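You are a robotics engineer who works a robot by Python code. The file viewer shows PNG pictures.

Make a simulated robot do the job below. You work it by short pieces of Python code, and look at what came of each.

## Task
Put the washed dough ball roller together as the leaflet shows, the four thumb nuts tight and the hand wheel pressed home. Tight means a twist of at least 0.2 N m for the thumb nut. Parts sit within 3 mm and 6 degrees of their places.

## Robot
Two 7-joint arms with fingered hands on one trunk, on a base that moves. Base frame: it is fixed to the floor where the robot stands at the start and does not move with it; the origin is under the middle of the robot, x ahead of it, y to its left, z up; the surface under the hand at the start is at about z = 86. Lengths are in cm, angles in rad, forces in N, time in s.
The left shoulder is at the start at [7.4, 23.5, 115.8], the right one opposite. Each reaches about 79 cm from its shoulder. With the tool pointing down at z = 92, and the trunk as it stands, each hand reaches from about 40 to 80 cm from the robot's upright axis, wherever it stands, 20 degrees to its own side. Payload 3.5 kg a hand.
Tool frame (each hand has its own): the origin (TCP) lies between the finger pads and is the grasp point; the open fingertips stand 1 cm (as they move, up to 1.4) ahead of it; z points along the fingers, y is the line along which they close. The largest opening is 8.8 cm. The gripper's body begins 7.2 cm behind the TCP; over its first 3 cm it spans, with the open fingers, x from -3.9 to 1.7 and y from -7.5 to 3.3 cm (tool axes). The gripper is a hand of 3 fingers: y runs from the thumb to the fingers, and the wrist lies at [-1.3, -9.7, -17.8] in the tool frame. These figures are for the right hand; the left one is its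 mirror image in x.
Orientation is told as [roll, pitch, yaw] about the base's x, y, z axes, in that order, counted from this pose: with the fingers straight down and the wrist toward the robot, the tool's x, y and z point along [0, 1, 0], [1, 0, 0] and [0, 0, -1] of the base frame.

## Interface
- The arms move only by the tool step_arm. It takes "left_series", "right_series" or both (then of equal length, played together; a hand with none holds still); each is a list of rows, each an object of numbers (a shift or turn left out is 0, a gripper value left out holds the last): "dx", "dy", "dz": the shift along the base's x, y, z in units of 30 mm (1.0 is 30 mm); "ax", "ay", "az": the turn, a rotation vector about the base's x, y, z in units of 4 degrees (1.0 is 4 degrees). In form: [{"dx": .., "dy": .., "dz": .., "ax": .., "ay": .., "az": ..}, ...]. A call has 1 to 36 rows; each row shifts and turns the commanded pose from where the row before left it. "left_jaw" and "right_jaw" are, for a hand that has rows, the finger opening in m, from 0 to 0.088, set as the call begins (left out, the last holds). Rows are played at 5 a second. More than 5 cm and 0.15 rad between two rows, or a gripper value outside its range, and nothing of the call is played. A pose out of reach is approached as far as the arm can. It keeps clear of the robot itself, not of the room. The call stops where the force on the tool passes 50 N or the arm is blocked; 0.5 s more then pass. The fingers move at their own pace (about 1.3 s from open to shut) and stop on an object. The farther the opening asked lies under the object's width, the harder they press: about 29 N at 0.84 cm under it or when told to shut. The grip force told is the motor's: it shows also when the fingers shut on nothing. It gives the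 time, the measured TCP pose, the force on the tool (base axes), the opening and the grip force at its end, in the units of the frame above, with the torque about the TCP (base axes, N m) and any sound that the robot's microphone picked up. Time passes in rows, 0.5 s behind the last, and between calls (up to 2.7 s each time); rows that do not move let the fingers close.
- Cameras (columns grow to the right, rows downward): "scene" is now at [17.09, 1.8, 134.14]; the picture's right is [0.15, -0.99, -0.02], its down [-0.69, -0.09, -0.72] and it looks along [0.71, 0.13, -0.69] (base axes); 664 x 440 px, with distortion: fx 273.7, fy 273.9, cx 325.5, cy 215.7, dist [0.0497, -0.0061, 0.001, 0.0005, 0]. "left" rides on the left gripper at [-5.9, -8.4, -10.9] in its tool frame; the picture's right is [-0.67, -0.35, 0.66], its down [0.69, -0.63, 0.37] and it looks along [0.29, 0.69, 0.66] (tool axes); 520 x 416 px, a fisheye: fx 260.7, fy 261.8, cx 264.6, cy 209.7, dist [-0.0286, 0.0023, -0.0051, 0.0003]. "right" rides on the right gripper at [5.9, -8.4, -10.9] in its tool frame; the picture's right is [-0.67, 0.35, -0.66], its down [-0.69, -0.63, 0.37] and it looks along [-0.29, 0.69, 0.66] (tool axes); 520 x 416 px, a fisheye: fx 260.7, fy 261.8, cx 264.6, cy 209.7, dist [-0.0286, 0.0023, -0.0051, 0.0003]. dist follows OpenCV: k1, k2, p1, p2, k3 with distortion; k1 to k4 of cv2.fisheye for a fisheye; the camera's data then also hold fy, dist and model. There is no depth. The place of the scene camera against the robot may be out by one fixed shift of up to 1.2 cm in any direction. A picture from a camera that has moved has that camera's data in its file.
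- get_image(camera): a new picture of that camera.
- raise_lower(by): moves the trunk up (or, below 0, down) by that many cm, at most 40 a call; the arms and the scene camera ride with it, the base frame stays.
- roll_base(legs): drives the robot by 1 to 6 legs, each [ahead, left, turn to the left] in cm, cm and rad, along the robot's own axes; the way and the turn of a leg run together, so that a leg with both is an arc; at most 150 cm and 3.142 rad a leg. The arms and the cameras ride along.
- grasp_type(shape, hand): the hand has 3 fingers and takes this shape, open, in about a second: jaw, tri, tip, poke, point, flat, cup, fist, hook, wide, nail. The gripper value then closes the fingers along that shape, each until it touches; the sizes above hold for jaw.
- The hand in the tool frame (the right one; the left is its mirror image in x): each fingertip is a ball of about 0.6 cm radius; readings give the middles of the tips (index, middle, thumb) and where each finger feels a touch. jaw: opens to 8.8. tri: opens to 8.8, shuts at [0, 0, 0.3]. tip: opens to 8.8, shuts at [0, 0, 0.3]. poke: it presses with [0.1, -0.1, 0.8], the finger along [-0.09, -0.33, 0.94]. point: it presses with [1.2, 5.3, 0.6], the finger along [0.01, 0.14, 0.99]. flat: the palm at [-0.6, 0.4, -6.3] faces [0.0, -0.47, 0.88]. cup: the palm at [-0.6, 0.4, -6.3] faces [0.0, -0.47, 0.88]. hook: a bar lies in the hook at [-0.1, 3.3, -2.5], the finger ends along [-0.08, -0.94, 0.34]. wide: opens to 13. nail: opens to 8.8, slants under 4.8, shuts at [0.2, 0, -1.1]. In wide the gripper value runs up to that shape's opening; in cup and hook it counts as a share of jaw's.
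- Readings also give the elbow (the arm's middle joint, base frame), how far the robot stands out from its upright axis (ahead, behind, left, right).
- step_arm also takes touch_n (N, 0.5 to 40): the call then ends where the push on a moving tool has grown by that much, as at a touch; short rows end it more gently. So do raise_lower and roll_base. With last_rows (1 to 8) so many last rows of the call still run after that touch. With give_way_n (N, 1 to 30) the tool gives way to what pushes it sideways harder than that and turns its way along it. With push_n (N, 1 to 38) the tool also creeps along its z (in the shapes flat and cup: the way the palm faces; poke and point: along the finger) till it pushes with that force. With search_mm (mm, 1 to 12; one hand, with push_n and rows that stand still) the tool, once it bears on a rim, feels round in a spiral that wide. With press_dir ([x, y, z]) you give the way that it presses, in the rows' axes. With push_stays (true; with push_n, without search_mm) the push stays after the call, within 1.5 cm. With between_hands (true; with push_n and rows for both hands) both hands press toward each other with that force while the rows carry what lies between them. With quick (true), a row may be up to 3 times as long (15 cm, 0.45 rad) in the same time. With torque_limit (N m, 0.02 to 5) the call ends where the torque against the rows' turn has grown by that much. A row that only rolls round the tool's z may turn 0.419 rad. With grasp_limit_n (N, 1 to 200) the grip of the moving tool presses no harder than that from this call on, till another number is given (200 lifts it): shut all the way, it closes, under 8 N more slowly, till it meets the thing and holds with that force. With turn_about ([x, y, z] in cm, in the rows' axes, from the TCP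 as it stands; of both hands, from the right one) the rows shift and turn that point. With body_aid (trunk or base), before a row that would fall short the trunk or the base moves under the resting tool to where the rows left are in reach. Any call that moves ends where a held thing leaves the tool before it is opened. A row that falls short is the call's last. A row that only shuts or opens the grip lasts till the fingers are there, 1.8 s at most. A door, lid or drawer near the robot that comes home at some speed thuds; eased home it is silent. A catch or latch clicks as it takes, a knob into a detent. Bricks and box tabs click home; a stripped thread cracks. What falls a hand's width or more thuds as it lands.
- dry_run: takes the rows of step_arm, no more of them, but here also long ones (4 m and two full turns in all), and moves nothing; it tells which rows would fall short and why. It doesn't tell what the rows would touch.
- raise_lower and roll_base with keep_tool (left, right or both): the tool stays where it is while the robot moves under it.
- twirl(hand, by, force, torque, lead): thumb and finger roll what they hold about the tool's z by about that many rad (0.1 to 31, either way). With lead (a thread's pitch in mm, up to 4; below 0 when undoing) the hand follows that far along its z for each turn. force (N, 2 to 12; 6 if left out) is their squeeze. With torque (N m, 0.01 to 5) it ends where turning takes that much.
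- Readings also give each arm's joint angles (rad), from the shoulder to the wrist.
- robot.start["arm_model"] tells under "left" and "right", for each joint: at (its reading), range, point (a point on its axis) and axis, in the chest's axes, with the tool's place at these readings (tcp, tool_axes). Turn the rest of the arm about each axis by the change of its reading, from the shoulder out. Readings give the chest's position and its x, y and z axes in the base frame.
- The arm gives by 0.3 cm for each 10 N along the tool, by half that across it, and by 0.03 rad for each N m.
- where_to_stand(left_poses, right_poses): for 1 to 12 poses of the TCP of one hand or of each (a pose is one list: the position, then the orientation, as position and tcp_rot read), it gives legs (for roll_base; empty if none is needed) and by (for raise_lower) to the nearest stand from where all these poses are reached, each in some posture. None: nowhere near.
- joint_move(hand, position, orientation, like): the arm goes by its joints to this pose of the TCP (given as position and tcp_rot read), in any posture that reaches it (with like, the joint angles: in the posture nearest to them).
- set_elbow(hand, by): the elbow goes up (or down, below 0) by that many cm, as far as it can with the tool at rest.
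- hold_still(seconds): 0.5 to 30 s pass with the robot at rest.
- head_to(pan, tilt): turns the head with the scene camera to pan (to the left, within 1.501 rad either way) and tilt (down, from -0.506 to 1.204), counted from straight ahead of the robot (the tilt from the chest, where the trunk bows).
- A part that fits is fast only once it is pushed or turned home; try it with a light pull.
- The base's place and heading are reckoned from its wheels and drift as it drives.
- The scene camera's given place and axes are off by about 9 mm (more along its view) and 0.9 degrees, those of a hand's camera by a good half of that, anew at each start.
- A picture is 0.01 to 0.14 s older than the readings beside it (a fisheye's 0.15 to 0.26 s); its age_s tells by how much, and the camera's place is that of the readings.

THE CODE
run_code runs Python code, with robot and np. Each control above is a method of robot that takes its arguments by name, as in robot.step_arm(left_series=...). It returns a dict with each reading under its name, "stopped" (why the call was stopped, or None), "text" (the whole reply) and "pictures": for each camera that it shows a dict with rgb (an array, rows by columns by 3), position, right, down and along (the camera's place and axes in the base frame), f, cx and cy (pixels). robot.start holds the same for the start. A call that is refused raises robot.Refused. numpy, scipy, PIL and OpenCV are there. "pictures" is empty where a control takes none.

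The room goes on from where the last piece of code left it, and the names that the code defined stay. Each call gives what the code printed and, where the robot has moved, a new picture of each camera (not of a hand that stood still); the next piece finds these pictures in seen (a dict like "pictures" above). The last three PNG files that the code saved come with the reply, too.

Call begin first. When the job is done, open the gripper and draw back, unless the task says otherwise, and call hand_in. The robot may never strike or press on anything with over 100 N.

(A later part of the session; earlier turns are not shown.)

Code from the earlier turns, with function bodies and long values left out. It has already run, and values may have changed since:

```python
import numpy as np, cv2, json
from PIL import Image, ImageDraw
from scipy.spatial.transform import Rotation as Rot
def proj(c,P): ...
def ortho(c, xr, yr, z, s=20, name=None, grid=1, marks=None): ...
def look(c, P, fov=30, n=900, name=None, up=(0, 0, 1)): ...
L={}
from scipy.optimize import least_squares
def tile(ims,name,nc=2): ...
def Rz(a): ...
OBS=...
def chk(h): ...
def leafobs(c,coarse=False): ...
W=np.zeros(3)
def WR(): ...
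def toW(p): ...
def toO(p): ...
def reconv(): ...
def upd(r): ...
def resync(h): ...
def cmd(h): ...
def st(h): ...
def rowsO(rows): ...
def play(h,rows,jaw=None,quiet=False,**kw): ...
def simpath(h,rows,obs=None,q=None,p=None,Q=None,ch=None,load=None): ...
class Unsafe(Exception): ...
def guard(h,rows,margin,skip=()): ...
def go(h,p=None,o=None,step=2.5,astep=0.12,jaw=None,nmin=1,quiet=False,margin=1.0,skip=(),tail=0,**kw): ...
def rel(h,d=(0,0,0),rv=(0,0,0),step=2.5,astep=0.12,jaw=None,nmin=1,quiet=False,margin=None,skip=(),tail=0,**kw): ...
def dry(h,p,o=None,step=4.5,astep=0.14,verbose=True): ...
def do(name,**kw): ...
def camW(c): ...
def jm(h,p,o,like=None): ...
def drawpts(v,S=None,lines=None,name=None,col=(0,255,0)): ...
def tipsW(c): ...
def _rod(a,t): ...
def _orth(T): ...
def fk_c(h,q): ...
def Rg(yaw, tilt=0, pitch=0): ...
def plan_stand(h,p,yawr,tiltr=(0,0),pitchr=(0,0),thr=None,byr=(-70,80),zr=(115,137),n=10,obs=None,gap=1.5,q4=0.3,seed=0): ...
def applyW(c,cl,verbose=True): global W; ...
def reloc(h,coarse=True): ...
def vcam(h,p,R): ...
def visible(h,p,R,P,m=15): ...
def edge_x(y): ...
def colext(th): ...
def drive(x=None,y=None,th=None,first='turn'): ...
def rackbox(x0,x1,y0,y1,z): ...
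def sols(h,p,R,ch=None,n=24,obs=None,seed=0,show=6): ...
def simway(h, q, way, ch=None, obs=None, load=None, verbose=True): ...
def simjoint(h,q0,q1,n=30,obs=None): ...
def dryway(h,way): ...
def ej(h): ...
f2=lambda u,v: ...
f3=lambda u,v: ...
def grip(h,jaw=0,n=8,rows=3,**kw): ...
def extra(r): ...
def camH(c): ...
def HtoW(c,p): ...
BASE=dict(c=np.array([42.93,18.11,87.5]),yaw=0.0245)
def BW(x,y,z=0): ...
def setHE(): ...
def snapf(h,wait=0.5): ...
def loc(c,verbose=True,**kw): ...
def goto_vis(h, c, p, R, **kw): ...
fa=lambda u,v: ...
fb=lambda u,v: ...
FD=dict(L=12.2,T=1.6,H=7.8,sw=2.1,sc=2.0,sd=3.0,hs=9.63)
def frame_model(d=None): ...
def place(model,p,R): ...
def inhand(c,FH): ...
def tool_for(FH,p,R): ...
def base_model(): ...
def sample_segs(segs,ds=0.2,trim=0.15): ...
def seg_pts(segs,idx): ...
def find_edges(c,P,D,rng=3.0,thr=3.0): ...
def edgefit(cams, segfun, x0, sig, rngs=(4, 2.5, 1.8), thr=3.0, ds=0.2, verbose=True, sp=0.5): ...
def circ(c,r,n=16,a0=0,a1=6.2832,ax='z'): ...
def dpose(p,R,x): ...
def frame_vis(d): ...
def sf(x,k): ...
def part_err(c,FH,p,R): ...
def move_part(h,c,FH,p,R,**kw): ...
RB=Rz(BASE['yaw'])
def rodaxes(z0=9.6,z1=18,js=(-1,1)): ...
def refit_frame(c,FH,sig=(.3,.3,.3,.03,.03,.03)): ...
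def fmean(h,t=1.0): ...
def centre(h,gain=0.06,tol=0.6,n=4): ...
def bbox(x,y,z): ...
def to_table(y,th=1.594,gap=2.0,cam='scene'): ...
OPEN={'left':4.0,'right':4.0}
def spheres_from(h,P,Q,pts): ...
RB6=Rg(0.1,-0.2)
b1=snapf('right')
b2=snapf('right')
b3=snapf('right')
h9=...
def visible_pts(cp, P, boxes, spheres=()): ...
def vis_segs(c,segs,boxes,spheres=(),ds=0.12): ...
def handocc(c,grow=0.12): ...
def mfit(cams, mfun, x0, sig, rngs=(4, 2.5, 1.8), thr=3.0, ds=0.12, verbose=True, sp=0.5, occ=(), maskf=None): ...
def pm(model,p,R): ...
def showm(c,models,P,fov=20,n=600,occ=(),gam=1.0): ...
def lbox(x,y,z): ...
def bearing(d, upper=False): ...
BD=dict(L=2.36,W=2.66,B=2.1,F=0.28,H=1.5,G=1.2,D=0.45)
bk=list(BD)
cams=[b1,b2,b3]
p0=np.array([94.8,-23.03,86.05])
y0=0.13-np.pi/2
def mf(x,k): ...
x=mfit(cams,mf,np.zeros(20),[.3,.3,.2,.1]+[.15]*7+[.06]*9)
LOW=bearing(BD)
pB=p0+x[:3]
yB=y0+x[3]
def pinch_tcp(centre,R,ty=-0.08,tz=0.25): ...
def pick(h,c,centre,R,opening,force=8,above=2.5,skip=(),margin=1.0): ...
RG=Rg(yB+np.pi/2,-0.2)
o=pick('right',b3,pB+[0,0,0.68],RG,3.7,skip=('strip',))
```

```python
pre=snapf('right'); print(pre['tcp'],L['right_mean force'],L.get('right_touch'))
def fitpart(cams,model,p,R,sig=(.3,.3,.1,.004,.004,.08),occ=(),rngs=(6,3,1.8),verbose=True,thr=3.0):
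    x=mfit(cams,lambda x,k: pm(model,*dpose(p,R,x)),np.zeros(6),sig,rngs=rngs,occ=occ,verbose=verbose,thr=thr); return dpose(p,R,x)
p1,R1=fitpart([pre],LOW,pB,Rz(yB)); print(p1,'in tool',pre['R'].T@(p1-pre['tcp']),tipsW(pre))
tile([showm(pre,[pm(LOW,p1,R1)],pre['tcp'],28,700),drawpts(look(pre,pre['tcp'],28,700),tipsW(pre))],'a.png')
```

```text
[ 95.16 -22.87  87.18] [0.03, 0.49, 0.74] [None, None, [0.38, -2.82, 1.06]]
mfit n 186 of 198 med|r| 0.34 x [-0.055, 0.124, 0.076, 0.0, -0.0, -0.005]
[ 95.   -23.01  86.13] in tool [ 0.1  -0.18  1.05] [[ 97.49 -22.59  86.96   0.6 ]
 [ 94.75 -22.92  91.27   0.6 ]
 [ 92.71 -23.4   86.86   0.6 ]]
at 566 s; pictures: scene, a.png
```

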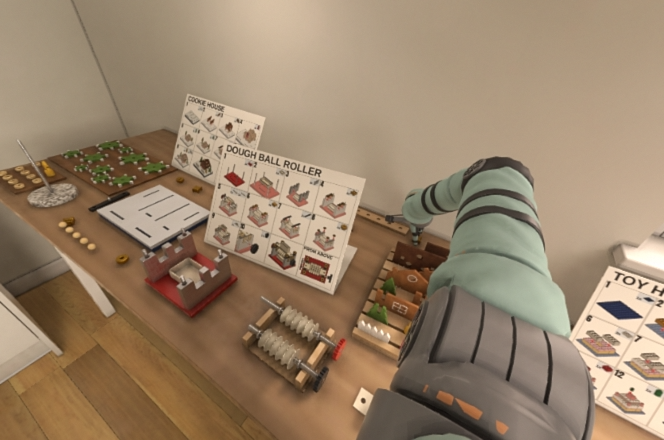

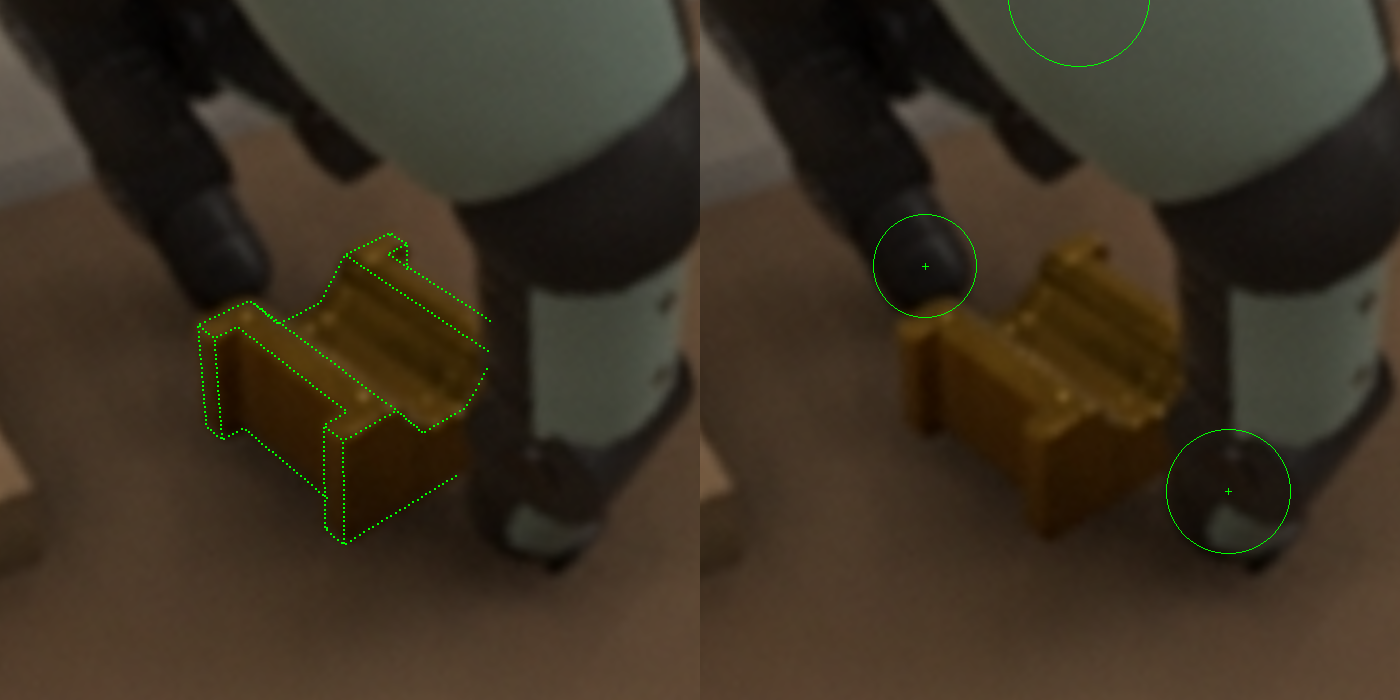

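```python
rel('right',(-0.05,-0.05,0.03),quiet=True)
grip('right',0,7,6); g0=snapf('right')
p2,R2=fitpart([g0],LOW,p1,R1); PH=(g0['R'].T@(p2-g0['tcp']),g0['R'].T@R2); print(PH[0])
rel('right',(0,0,1.5),step=0.3); g1=snapf('right',1); print(L['right_mean force'],L.get('right_touch'))
tile([showm(g,[pm(LOW,*inhand(g,PH))],g['tcp'],24) for g in(g0,g1)],'a.png')
```

```text
right p [ 95.09 -23.01  87.02] rpy [-0.199, -0.002, 0.16] F [0.02, 0.15, 0.07] T [-0.04, 0.0, 0.04] w 1.78 gf 7.1 cl (1.3, 'wall', 23)
   tips [[-0.02, 1.44, 0.39], [-0.69, -0.29, -4.5], [0.04, -1.71, 0.35]] ['right_touch: [[0.04, 1.14, 0.28], -, [-0.04, -1.34, 0.3]]']
mfit n 160 of 171 med|r| 0.32 x [-0.059, -0.127, 0.026, 0.0, -0.0, -0.01]
[ 0.21 -0.19  0.91]
right p [ 95.08 -22.95  88.52] rpy [-0.199, -0.002, 0.16] F [-0.5, 0.5, -0.5] T [0.0, 0.03, -0.03] w 1.79 gf 7.1 cl (1.3, 'wall', 23)
[-0.19, 0.15, -0.7] [[0.0, 1.1, 0.33], None, [0.06, -1.33, 0.29]]
at 571 s; pictures: scene, right, a.png
```

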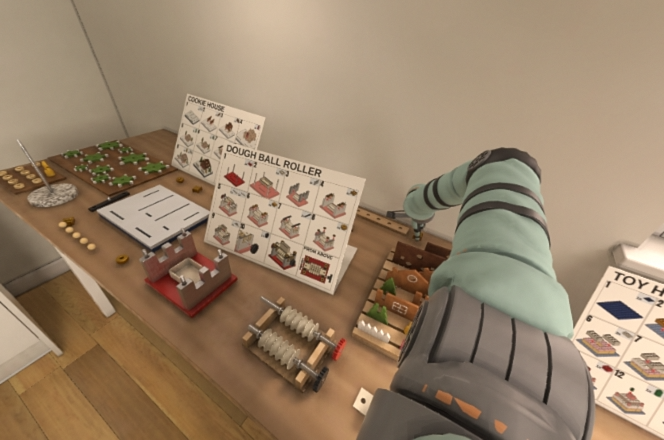

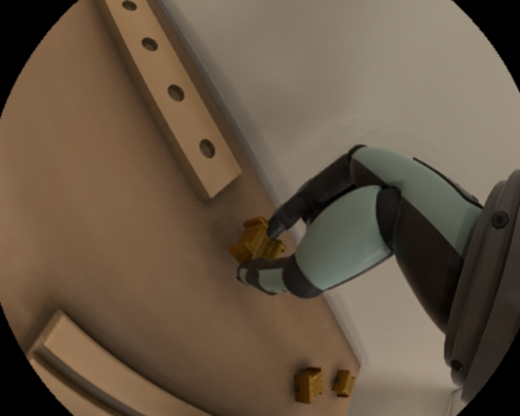

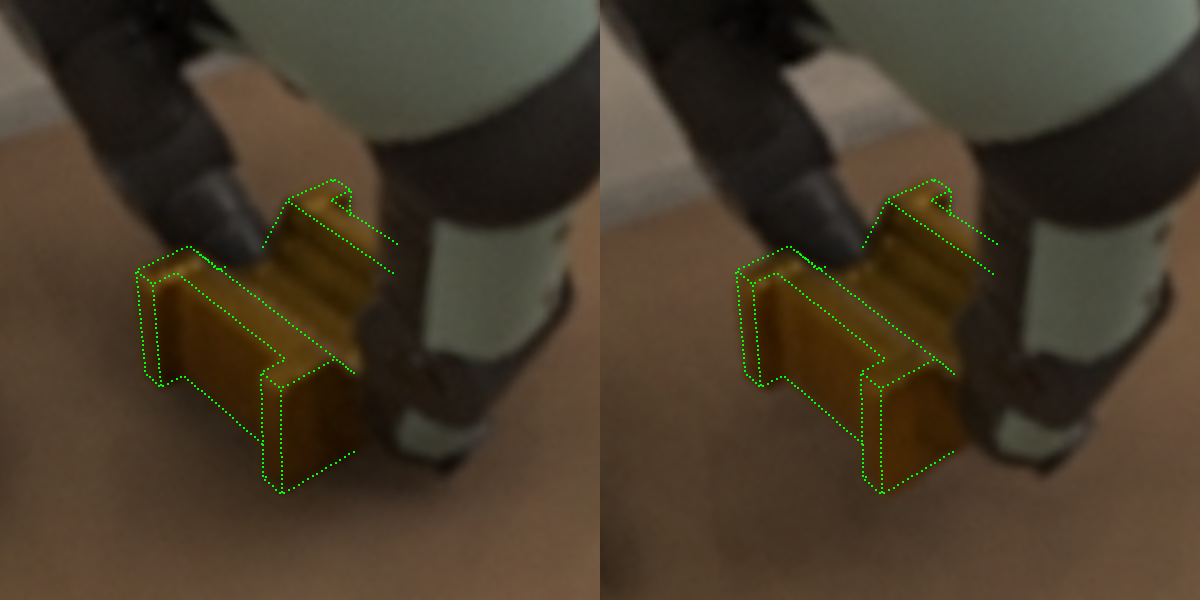

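```python
go('right',(93.5,-23.5,100),None,step=1.2,skip=('strip',)); ej('right')
RP=Rg(BASE['yaw']+np.pi/2,-0.2)
dryway('right',[((86,-24,108),Rg(0.4,-0.2)),((70,-22,108),Rg(1.0,-0.2)),((56,-10,108),RP),((45,8,106),RP),((45,11.3,93),RP)]);
```

```text
right p [ 93.47 -23.71 100.01] rpy [-0.198, -0.005, 0.161] F [0.5, 0.4, -0.3] T [-0.05, 0.02, 0.0] w 1.86 gf 7.0 cl (2.9, 'wall', 23)
   q [0.087, 2.096, -1.143, 1.401, 1.724, -0.613, 1.438] elbow [ 64.62 -36.09 135.53]
16 ['right hand would fall short: row 4, 5, 6, 7, 8, 9 (row 4: joint 2 at its end (1 is at the shoulder); short by 3.6 cm and 0.14 rad; another posture of the arm reaches the last pose; with body_aid the robot looks for a place from which the rows are in reach)']
   [ 86 -24 108] (4.1, 'wall', 23) err 0.0 q [ 0.16  2.48 -1.26  1.82  1.69 -0.38  1.29]
   [ 70 -22 108] (4.5, 'leaf', 27) err 0.43 q [ 0.75  2.54 -1.43  2.41  1.36 -0.52  1.06]
   [ 56 -10 108] (4.5, 'leaf', 29) err 0.104 q [-0.18  2.54 -0.29  2.48  0.64 -0.55  2.01]
   [ 45   8 106] (9.5, 'FR', 29) err 0.142 q [-1.12  2.54  0.92  1.9   1.24 -0.84  1.56]
   [45.  11.3 93. ] (3.4, 'FR', 29) err 0.509 q [-1.12  2.54  0.64  1.92  0.74 -0.52  1.87]
at 573 s; pictures: scene, right
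```

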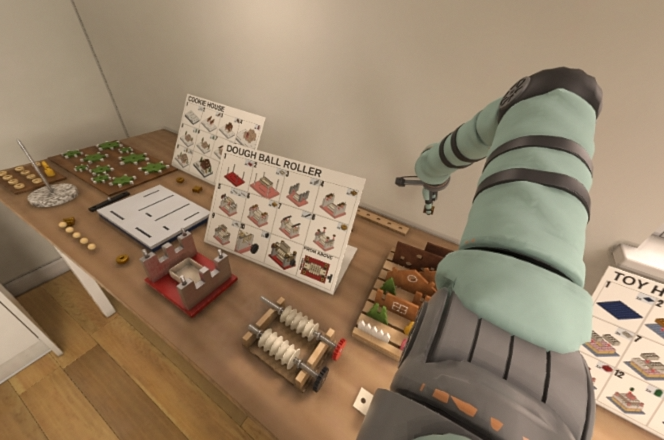

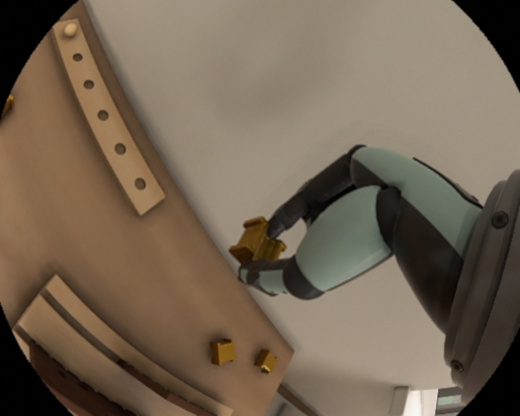

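```python
rel('right',(-2,0,2),quiet=True)
do('raise_lower',by=11); st('right')
dryway('right',[((88,-20,120),Rg(0.4,-0.2)),((76,-4,121),Rg(0.9,-0.2)),((60,8,120),Rg(1.3,-0.2)),((45,11,108),RP),((45,11.3,93),RP)]);
```

```text
right p [ 91.42 -23.62 112.97] rpy [-0.2, -0.005, 0.161] F [-0.1, 0.2, -1.5] T [0.02, 0.03, 0.05] w 1.86 gf 6.7 cl (4.7, 'wall', 23)
17 ['every row is in reach']
   [ 88 -20 120] (5.7, 'wall', 23) err 0.0 q [ 0.14  2.32 -1.05  1.62  1.81 -0.67  1.24]
   [ 76  -4 121] (8.0, 'leaf', 30) err 0.0 q [ 0.13  2.08 -0.47  1.71  1.64 -1.01  1.2 ]
   [ 60   8 120] (7.6, 'leaf', 29) err 0.0 q [ 0.65  1.39 -0.43  1.74  1.45 -1.67  1.17]
   [ 45  11 108] (10.8, 'FR', 29) err 0.0 q [ 0.66  1.02 -0.64  1.78  1.1  -1.56  1.13]
   [45.  11.3 93. ] (0.8, 'fR', 29) err 0.0 q [ 0.53  0.82 -0.76  1.48  0.72 -1.16  1.03]
at 576 s; pictures: scene, right, left
```

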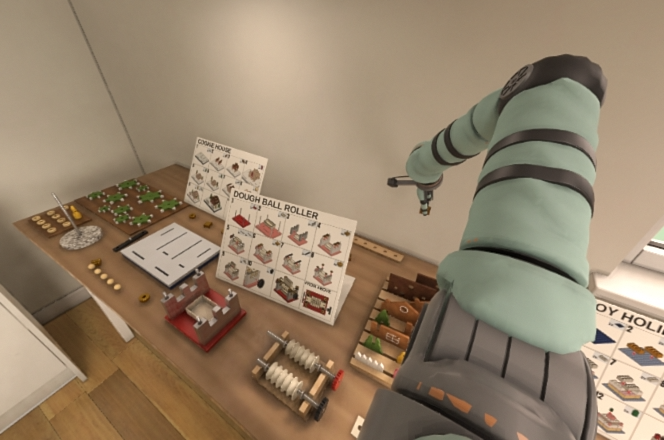

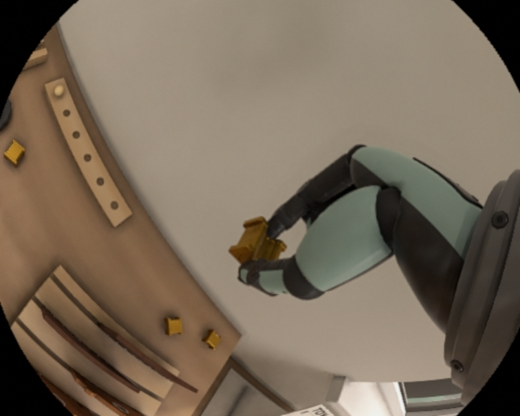

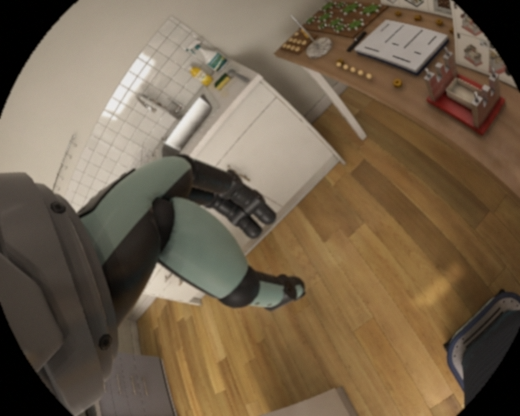

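```python
def frame_m(d=None):
    d=d or FD; a=d['L']/2; t=d['T']/2; H=d['H']; s0=d['sc']-d['sw']/2; s1=d['sc']+d['sw']/2; zb=H-d['sd']; ch=.2
    prof=[(-a,0),(-a,H),(-s1-ch,H),(-s1,H-ch),(-s1,zb),(-s0,zb),(-s0,H-ch),(-s0+ch,H),(s0-ch,H),(s0,H-ch),(s0,zb),(s1,zb),(s1,H-ch),(s1+ch,H),(a,H),(a,0),(-a,0)]
    sg=[[(x,y,z) for x,z in prof] for y in(-t,t)]+[[(x,-t,z),(x,t,z)] for x,z in prof[:-1] if abs(z-(H-ch))>1e-6]
    bx=[lbox((-a,a),(-t,t),(0,zb)),lbox((-a,-s1),(-t,t),(0,H-.1)),lbox((s1,a),(-t,t),(0,H-.1)),lbox((-s0,s0),(-t,t),(0,H-.1))]
    return sg,bx
FRM=frame_m()
def rodboxes(): return [bbox((i*4.815-.4,i*4.815+.4),(j*6.815-.4,j*6.815+.4),(0,9.7)) for i in(-1,1) for j in(-1,1)]
FP={-1:(BW(0,-6.815,0),RB),1:(BW(0,6.815,0),RB)}
OPEN['right']=2.0
for p,R in [((88,-20,120),Rg(0.4,-0.2)),((76,-4,121),Rg(0.9,-0.2)),((60,8,120),Rg(1.3,-0.2)),((45,11,108),RP)]:
    go('right',p,R,step=2,margin=3,quiet=True)
ej('right'); reloc('right')
ZS=FD['H']-FD['sd']
p,Rt=tool_for(PH,BW(2.0,-6.815,10.5),RB); go('right',p,Rt,step=1.2)
def survey(h,PH,model,side,show=True,fov=40,extra_occ=(),psig=(.15,.15,.15,.05,.08,.05)):
    c=loc(snapf(h),verbose=False)
    fr=pm(FRM,*FP[side]); pp=fitpart([c],model,*inhand(c,PH),sig=psig,occ=fr[1]+rodboxes()+list(extra_occ),rngs=(4,2.5,1.8))
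    PH=(c['R'].T@(pp[0]-c['tcp']),c['R'].T@pp[1]); part=pm(model,*pp)
    fp=fitpart([c],FRM,*FP[side],sig=(.15,.15,.08,.004,.004,.015),occ=part[1]+rodboxes()+list(extra_occ),rngs=(4,2.5,1.8))
    rel_p=fp[1].T@(pp[0]-fp[0]); rel_r=Rot.from_matrix(fp[1].T@pp[1]).as_rotvec()
    print('   part in frame',rel_p,np.round(rel_r,3).tolist(),'F',L.get(h+'_mean force'))
    if show: showm(c,[part,pm(FRM,*fp)],pp[0]-[0,0,1],fov,900,occ=rodboxes()+list(extra_occ)).save('a.png')
    return c,PH,fp
c,PH,fp=survey('right',PH,LOW,-1,fov=55)
```

```text
q [0.668, 1.038, -0.654, 1.792, 1.11, -1.538, 1.14] elbow [ 60.11 -22.24 123.89]
reloc right n 97 rms 0.13 [-0.47 -0.43 -0.06] [-0.06 -0.06  0.22]
W [-0.2003, 0.1441, 0.0038] base [ 13.29 -42.36   1.6 ]
right p [45.15 11.55 98.8 ] rpy [-0.204, 0.0, 1.611] F [-0.2, 1.6, -1.0] T [-0.01, 0.02, 0.0] w 1.85 gf 7.1 cl (2.6, 'FR', 29)
mfit n 157 of 174 med|r| 0.32 x [0.016, -0.034, 0.033, -0.012, -0.005, 0.03]
mfit n 609 of 636 med|r| 0.27 x [-0.026, 0.004, -0.028, 0.002, 0.0, 0.0]
   part in frame [ 1.96 -0.07 10.59] [-0.018, -0.01, 0.031] F [-0.2, 0.25, -0.47]
at 589 s; pictures: scene, right, a.png
```

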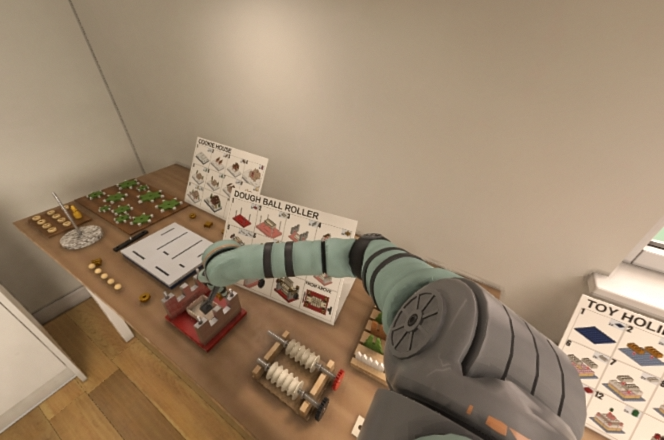

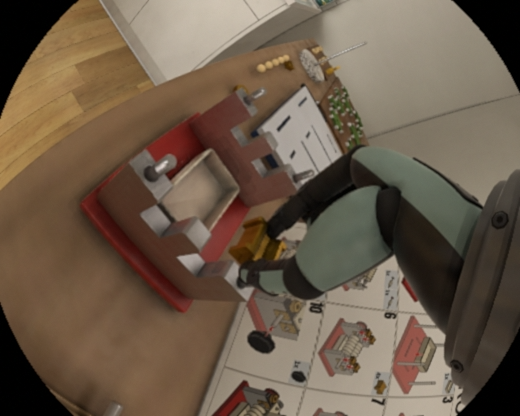

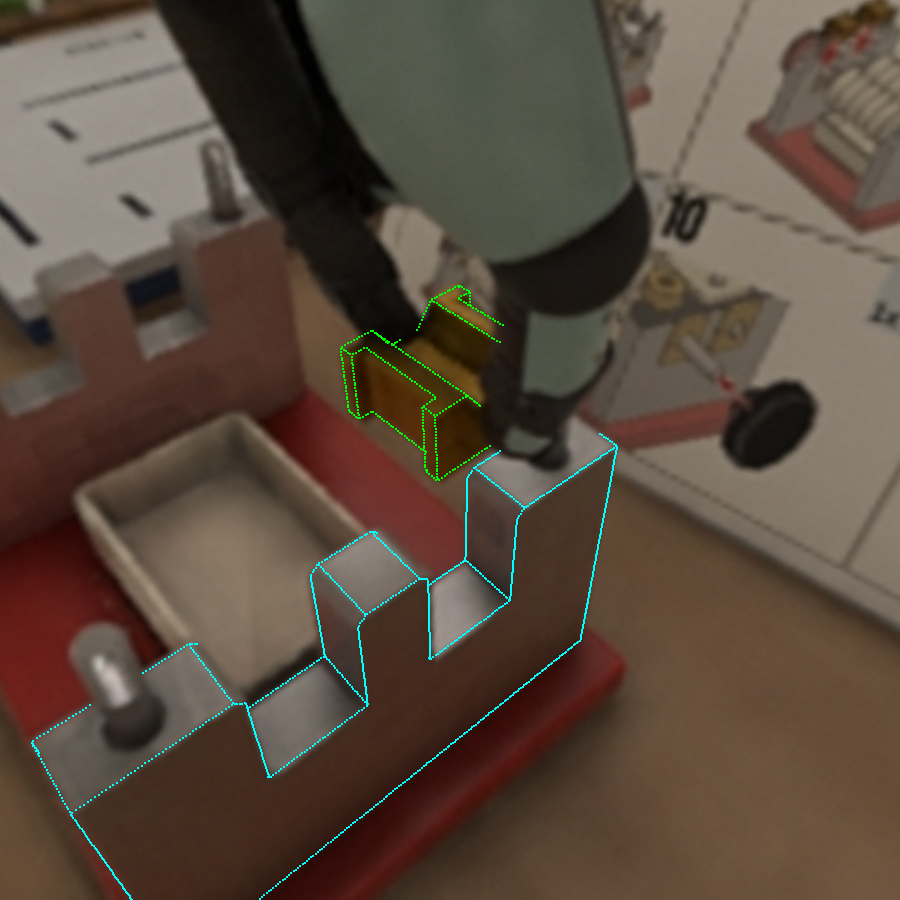

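```python
def infr(fp,x,y,z): return fp[0]+fp[1]@np.array([x,y,z],float)
FP[-1]=fp
move_part('right',c,PH,infr(fp,2.0,0,7.95),fp[1],step=0.5,quiet=True)
c,PH,fp=survey('right',PH,LOW,-1,show=False)
move_part('right',c,PH,infr(fp,2.0,0,7.85),fp[1],step=0.3,quiet=True)
r=rel('right',(0,0,-1.2),step=0.06,touch_n=2.2)
c,PH,fp=survey('right',PH,LOW,-1)
```

```text
mfit n 147 of 170 med|r| 0.33 x [-0.008, -0.031, 0.026, -0.003, -0.011, 0.001]
mfit n 511 of 542 med|r| 0.38 x [0.028, 0.037, 0.0, 0.002, 0.001, -0.002]
   part in frame [ 1.93 -0.05  7.91] [-0.005, -0.005, 0.01] F [-0.11, -0.07, -0.49]
  >> stopped in row 6 (right hand): the force on the tool changed by as much as was asked; the commanded pose now lies on the row's line, as far along as the tool got
right p [45.21 11.56 95.87] rpy [-0.181, -0.023, 1.568] F [1.2, 0.3, 0.1] T [0.01, 0.01, -0.02] w 1.82 gf 7.2 cl (0.8, 'fR', 29)
mfit n 145 of 172 med|r| 0.27 x [-0.006, 0.019, -0.02, -0.012, 0.015, -0.038]
mfit n 520 of 541 med|r| 0.28 x [0.021, 0.027, 0.022, -0.001, 0.001, -0.0]
   part in frame [2.06 0.02 7.67] [-0.008, 0.016, -0.047] F [0.41, -0.44, 0.21]
at 594 s; pictures: scene, right, a.png
```

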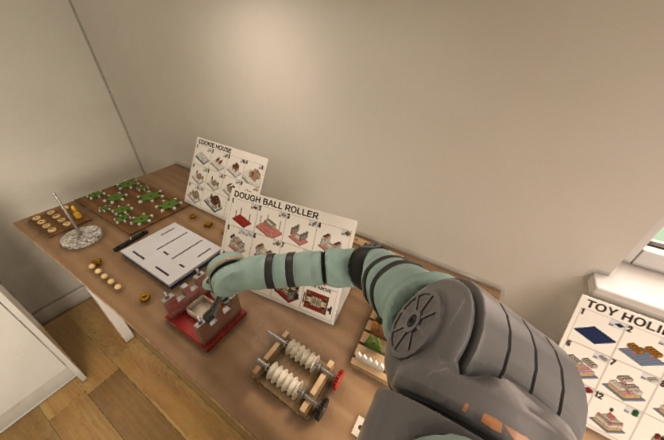

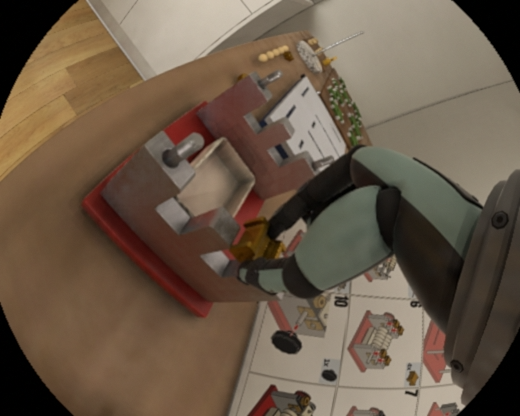

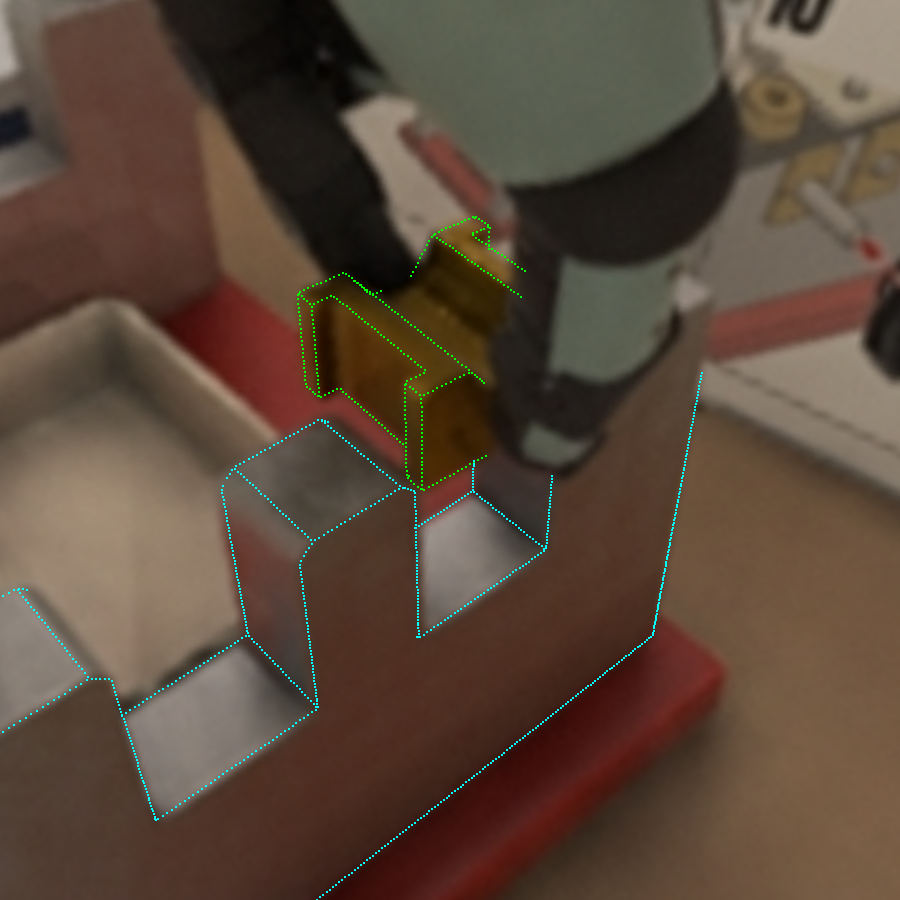

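```python
def probe(h,PH,model,side,slot,offs,ztop=7.9,depth=0.9,tn=2.0,**kw):
    for dx,dy in offs:
        rel(h,(0,0,0.35),step=0.2,quiet=True)
        c,PH,fp=survey(h,PH,model,side,show=False,**kw)
        move_part(h,c,PH,infr(fp,slot+dx,dy,ztop),fp[1],step=0.3,quiet=True)
        r=rel(h,(0,0,-depth),step=0.05,touch_n=tn)
        c,PH,fp=survey(h,PH,model,side,**kw); z=(fp[1].T@(inhand(c,PH)[0]-fp[0]))[2]
        print('offset',dx,dy,'z',round(z,2))
        if z<ztop-depth+0.25: return c,PH,fp,(dx,dy)
    return c,PH,fp,None
c,PH,fp,off=probe('right',PH,LOW,-1,2.0,[(-0.06,-0.12),(0,0.12)])
```

```text
mfit n 147 of 171 med|r| 0.38 x [0.003, -0.025, 0.031, 0.005, -0.019, 0.027]
mfit n 508 of 549 med|r| 0.38 x [0.034, 0.043, -0.011, 0.002, 0.001, -0.002]
   part in frame [ 2.01 -0.03  8.01] [-0.006, -0.004, -0.019] F [0.19, -0.18, -0.5]
  >> stopped in row 18 (right hand): the force on the tool changed by as much as was asked; the commanded pose now lies on the row's line, as far along as the tool got
right p [45.19 11.41 95.53] rpy [-0.177, -0.032, 1.587] F [-0.7, -1.2, 1.9] T [-0.01, -0.04, 0.02] w 1.93 gf 6.8 cl (0.5, 'fR', 29)
mfit n 105 of 154 med|r| 0.45 x [0.006, -0.038, -0.078, 0.019, -0.019, 0.012]
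mfit n 488 of 519 med|r| 0.37 x [0.041, 0.06, -0.003, 0.002, -0.0, -0.003]
   part in frame [ 1.96 -0.15  7.16] [0.02, -0.016, 0.013] F [-0.54, 0.13, 0.06]
offset -0.06 -0.12 z 7.16
at 600 s; pictures: scene, right, a.png
```

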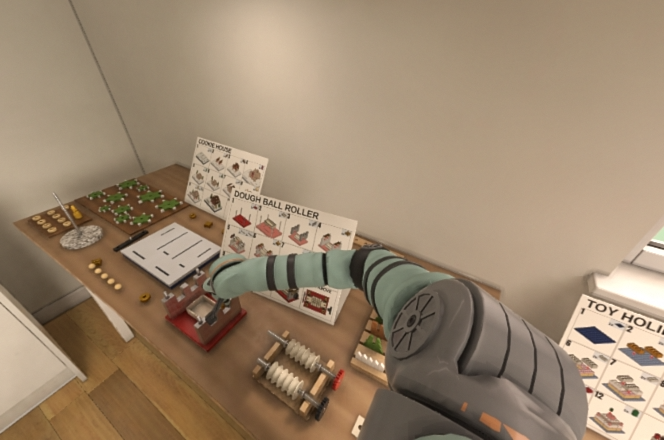

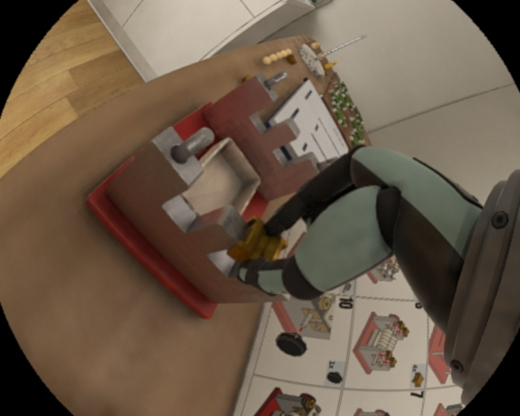

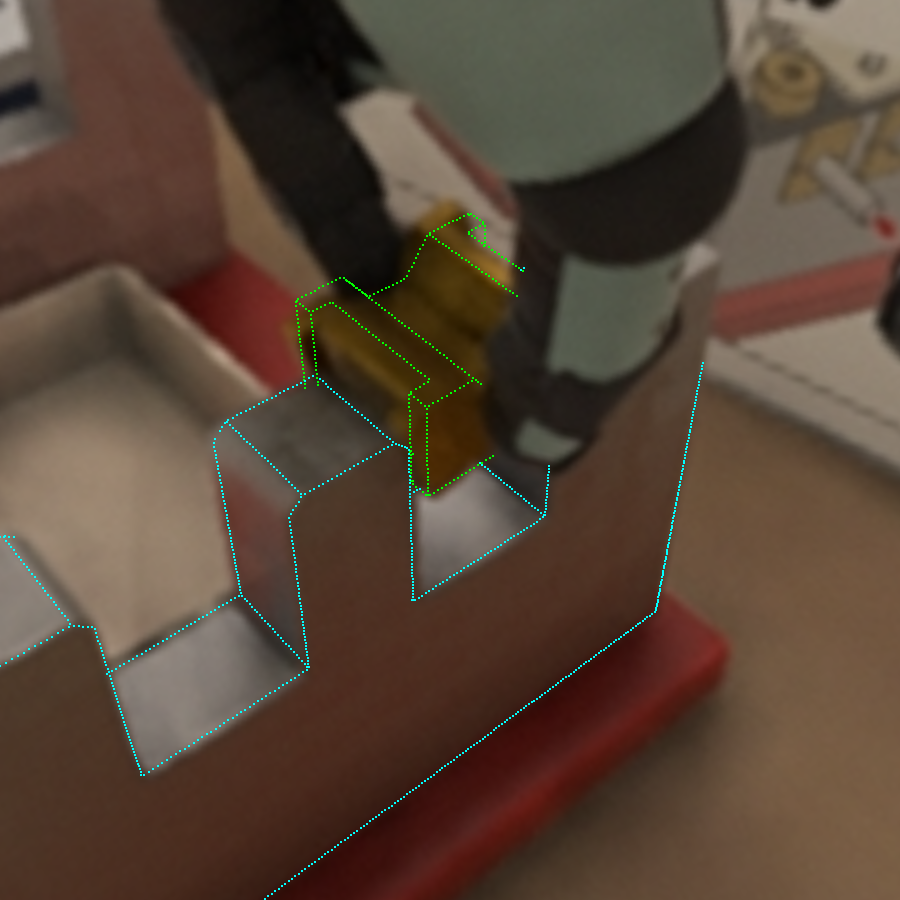

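```python
rel('right',(0,0,2.5),step=0.3); go('right',(43,9,106),RP,quiet=True)
def refit_multi(c,model,PH,angles=(-.45,-.3,-.15,0,.15,.3),axis=1,occ=(),about=(0,0,.6)):
    best=None
    for a in angles:
        p,R=inhand(c,PH); rv=np.zeros(3); rv[axis]=a; R2=R@Rot.from_rotvec(rv).as_matrix(); p2=p+R@about-R2@about
        p3,R3=fitpart([c],model,p2,R2,sig=(.1,.1,.1,.05,.15,.05),occ=occ,rngs=(4,2.5,1.8),verbose=False)
        sg,bx=pm(model,p3,R3); ii=vis_segs(c,sg,bx+list(occ),handocc(c)); P,D=seg_pts(sg,ii); uv,n,ok,gm=find_edges(c,P,D,1.8)
        sc=np.mean(ok*np.minimum(gm,12)*np.exp(-((uv-proj(c,P))**2).sum(1)/0.5))
        if best is None or sc>best[0]: best=(sc,p3,R3,a)
    print('refit',round(best[0],2),best[3]); return (c['R'].T@(best[1]-c['tcp']),c['R'].T@best[2])
c=snapf('right'); PH=refit_multi(c,LOW,PH); print(PH[0],Rot.from_matrix(RB.T@inhand(c,PH)[1]).as_rotvec())
showm(c,[pm(LOW,*inhand(c,PH))],c['tcp'],22,600).save('a.png')
go('right',(40,6,114),RP,quiet=True)
drive(0,-42); st('right'); drive(0,-14,1.0,first='move'); st('right'); st('left')
```

```text
right p [45.24 11.33 97.9 ] rpy [-0.175, -0.033, 1.587] F [0.3, -0.5, -1.2] T [-0.02, 0.02, -0.02] w 1.83 gf 7.0 cl (1.9, 'FR', 29)
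refit 5.86 0
[ 0.19 -0.27  0.87] [-0.02 -0.04  0.01]
base [  0.29 -42.2    1.6 ] gap 15.2 None
right p [ 26.78   6.32 114.06] rpy [-0.203, 0.0, 1.598] F [-0.5, 0.0, -0.3] T [-0.01, 0.0, -0.05] w 1.67 gf 7.2 cl (20.2, 'NR', 29)
base [  0.16 -14.17   1.01] gap 10.7 None
right p [ 49.32  11.39 113.92] rpy [-0.204, 0.001, 1.012] F [0.5, 0.1, -0.9] T [0.03, 0.03, 0.01] w 1.76 gf 7.1 cl (14.7, 'gusL', 29)
left p [ 10.78  26.04 126.43] rpy [0.0, 0.002, 1.002] F [-1.0, 0.8, -0.3] T [-0.01, 0.02, 0.01] w 4.05 gf 0.1 cl (38.4, 'NL', 29)
at 611 s; pictures: scene, right, left, a.png
```

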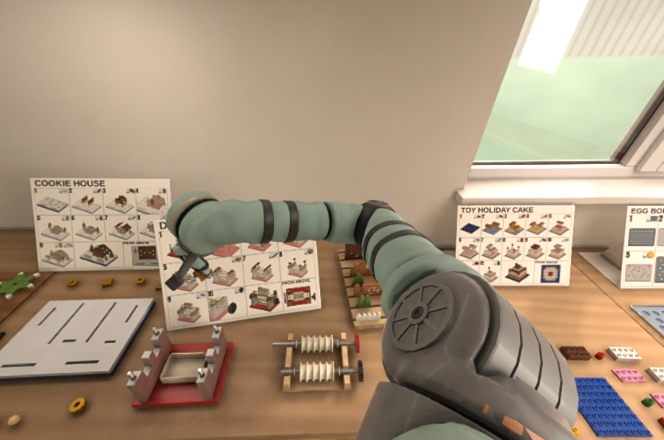

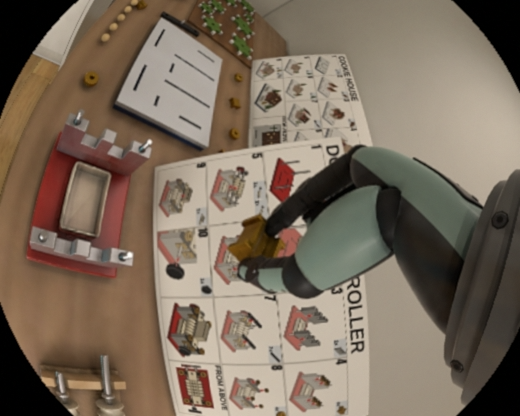

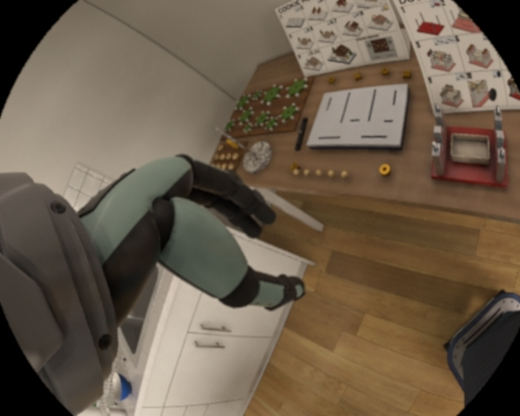

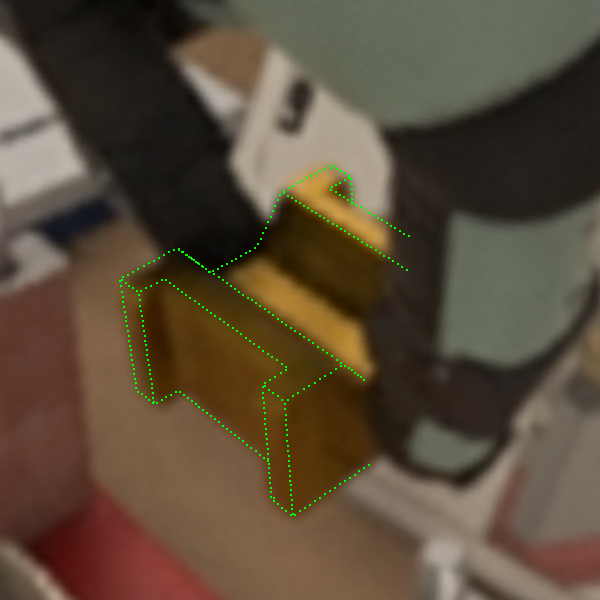

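```python
import glob
import inspect
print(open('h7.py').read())
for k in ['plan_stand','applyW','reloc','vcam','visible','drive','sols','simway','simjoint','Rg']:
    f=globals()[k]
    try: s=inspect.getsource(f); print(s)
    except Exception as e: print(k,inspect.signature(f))
print(list(OBS)); st('right'); st('left'); print(L['base'],L['chest position'],W, OPEN)
```

```text
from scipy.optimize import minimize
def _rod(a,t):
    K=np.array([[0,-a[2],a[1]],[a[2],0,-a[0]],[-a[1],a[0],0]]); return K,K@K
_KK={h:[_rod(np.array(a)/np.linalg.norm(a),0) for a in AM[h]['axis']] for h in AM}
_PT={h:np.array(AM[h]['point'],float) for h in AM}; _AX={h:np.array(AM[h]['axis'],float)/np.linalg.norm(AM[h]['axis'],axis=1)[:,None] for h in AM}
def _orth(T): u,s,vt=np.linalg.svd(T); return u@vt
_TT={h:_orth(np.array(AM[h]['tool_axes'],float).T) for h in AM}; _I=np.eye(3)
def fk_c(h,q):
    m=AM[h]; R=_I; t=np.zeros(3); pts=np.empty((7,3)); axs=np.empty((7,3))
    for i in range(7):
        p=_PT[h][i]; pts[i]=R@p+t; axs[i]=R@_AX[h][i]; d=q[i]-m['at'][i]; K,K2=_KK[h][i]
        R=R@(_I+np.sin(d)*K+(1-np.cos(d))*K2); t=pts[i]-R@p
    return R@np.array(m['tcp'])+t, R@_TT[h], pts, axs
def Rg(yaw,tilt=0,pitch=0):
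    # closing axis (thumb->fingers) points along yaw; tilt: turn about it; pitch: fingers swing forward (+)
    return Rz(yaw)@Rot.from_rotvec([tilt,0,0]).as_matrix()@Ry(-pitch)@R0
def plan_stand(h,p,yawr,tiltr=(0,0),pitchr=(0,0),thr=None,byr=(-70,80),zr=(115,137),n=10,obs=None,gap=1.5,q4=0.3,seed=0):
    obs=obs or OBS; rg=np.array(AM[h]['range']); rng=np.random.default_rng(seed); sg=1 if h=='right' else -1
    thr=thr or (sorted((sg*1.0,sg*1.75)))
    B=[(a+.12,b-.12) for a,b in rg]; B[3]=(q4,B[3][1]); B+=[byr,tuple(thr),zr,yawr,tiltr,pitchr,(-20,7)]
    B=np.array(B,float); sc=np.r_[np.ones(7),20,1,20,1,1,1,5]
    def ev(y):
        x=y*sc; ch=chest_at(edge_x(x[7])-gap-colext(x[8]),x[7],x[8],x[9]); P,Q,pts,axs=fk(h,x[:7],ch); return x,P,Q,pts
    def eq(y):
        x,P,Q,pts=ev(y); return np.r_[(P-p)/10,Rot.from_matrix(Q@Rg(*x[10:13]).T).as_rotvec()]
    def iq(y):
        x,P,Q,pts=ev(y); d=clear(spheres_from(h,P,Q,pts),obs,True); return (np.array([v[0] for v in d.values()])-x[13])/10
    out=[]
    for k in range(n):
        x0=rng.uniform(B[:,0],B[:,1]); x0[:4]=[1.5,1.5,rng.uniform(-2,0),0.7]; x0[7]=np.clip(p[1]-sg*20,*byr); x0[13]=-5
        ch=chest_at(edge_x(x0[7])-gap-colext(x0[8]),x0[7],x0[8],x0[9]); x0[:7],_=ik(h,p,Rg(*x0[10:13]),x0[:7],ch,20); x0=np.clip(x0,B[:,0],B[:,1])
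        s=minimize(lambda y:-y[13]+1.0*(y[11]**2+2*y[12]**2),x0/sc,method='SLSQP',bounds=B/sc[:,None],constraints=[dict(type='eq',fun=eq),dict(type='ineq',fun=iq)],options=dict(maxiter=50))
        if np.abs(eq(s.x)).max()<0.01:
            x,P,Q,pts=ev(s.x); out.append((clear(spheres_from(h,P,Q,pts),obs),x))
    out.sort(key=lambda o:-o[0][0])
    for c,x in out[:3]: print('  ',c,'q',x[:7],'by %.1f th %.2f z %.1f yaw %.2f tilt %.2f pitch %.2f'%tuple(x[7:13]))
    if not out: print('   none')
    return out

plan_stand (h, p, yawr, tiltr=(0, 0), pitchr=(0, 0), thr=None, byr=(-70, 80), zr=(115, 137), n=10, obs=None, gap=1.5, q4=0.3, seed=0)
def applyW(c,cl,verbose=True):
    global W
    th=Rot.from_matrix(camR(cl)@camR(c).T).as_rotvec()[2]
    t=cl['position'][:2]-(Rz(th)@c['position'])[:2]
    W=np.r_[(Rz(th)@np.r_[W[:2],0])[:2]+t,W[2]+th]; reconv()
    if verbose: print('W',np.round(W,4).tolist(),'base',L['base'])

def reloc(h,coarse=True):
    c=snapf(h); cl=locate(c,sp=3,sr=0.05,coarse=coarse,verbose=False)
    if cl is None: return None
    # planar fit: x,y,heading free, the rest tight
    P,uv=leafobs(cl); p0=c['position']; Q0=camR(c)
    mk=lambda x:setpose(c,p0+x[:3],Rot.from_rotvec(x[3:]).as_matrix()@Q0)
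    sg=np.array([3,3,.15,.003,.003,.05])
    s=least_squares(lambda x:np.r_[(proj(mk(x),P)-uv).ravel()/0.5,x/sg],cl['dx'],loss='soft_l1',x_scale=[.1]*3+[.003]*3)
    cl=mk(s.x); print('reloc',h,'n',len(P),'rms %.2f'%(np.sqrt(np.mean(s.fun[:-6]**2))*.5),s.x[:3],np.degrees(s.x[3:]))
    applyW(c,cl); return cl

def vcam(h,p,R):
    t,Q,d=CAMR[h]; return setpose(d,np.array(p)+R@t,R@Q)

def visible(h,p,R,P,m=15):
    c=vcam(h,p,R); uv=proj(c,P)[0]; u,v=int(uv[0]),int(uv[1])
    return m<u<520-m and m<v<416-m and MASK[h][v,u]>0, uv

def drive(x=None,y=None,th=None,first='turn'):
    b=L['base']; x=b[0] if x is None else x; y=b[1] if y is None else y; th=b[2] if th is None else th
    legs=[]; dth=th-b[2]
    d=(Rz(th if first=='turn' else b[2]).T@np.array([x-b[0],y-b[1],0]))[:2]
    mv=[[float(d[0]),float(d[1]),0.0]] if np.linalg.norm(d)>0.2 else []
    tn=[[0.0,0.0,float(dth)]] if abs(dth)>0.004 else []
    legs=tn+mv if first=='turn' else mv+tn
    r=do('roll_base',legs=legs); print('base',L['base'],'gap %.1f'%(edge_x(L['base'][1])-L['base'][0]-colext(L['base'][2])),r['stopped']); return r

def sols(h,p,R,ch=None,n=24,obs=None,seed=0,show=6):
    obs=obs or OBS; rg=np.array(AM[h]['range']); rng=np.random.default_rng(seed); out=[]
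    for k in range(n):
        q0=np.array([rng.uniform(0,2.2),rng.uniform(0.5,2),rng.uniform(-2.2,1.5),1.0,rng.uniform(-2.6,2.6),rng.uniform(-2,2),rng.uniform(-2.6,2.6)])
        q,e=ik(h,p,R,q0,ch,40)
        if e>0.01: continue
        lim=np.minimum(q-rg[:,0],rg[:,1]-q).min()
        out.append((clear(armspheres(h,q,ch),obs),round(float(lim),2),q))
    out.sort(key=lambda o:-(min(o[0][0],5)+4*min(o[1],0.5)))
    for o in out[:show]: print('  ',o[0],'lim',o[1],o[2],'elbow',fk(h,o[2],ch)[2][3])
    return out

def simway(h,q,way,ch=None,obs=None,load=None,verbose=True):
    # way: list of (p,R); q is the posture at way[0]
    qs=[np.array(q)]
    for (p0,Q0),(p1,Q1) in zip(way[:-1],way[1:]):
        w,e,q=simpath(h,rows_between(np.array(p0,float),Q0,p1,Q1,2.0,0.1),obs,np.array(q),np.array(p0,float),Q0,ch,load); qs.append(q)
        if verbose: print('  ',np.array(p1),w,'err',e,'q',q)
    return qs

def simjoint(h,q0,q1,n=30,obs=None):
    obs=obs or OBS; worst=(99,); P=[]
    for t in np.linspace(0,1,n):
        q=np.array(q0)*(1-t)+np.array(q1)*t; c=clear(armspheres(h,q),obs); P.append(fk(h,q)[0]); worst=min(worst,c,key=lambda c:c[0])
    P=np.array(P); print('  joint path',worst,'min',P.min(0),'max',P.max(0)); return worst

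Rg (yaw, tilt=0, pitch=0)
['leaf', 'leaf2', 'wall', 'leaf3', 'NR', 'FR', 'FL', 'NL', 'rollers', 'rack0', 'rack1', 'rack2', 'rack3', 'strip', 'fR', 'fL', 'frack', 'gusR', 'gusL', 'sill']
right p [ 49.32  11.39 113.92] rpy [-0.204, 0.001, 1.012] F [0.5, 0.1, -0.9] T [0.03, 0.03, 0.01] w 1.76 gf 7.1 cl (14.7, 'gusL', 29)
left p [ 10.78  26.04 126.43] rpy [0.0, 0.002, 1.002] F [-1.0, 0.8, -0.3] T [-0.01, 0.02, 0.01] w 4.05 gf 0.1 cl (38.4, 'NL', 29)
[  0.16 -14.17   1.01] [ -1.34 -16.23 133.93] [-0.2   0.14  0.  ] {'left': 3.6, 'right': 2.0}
at 611 s; pictures: none, as the robot has not moved
```

```python
cl=reloc('right')
cs=snapf('scene'); cr=snapf('right')
Image.fromarray(cs['rgb']).resize((1328,880),Image.BICUBIC).save('a.png'); Image.fromarray(cr['rgb']).resize((1040,832),Image.BICUBIC).save('b.png')
print(FP, PH, BD, FD)
```

```text
reloc right n 193 rms 0.12 [ 0.03 -0.56 -0.01] [-0.06  0.07 -0.44]
W [-0.231, -0.1214, -0.0039] base [  0.02 -14.44   1.01]
{-1: (array([43.07, 11.3 , 87.37]), array([[ 1.  , -0.02,  0.  ],
       [ 0.02,  1.  , -0.  ],
       [-0.  ,  0.  ,  1.  ]])), 1: (array([42.76, 24.92, 87.4 ]), array([[ 1.  , -0.02,  0.  ],
       [ 0.02,  1.  ,  0.  ],
       [ 0.  ,  0.  ,  1.  ]]))} (array([ 0.19, -0.27,  0.87]), array([[-0.99,  0.01, -0.16],
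       [ 0.01,  1.  ,  0.02],
       [ 0.16,  0.02, -0.99]])) {'L': np.float64(2.340283296999591), 'W': np.float64(2.65601938215429), 'B': np.float64(2.066232874612772), 'F': np.float64(0.2912047319231762), 'H': np.float64(1.3928360610611152), 'G': np.float64(1.3171185951430073), 'D': np.float64(0.4924890901364703)} {'L': np.float64(12.41328428185782), 'T': np.float64(1.5338643502381726), 'H': np.float64(7.539440753320407), 'sw': np.float64(2.354385879279093), 'sc': np.float64(2.008112629777789), 'sd': np.float64(2.9819041388821415), 'hs': 9.63, 'hr': np.float64(0.48109962115101906)}
at 613 s; pictures: scene, a.png, b.png
```

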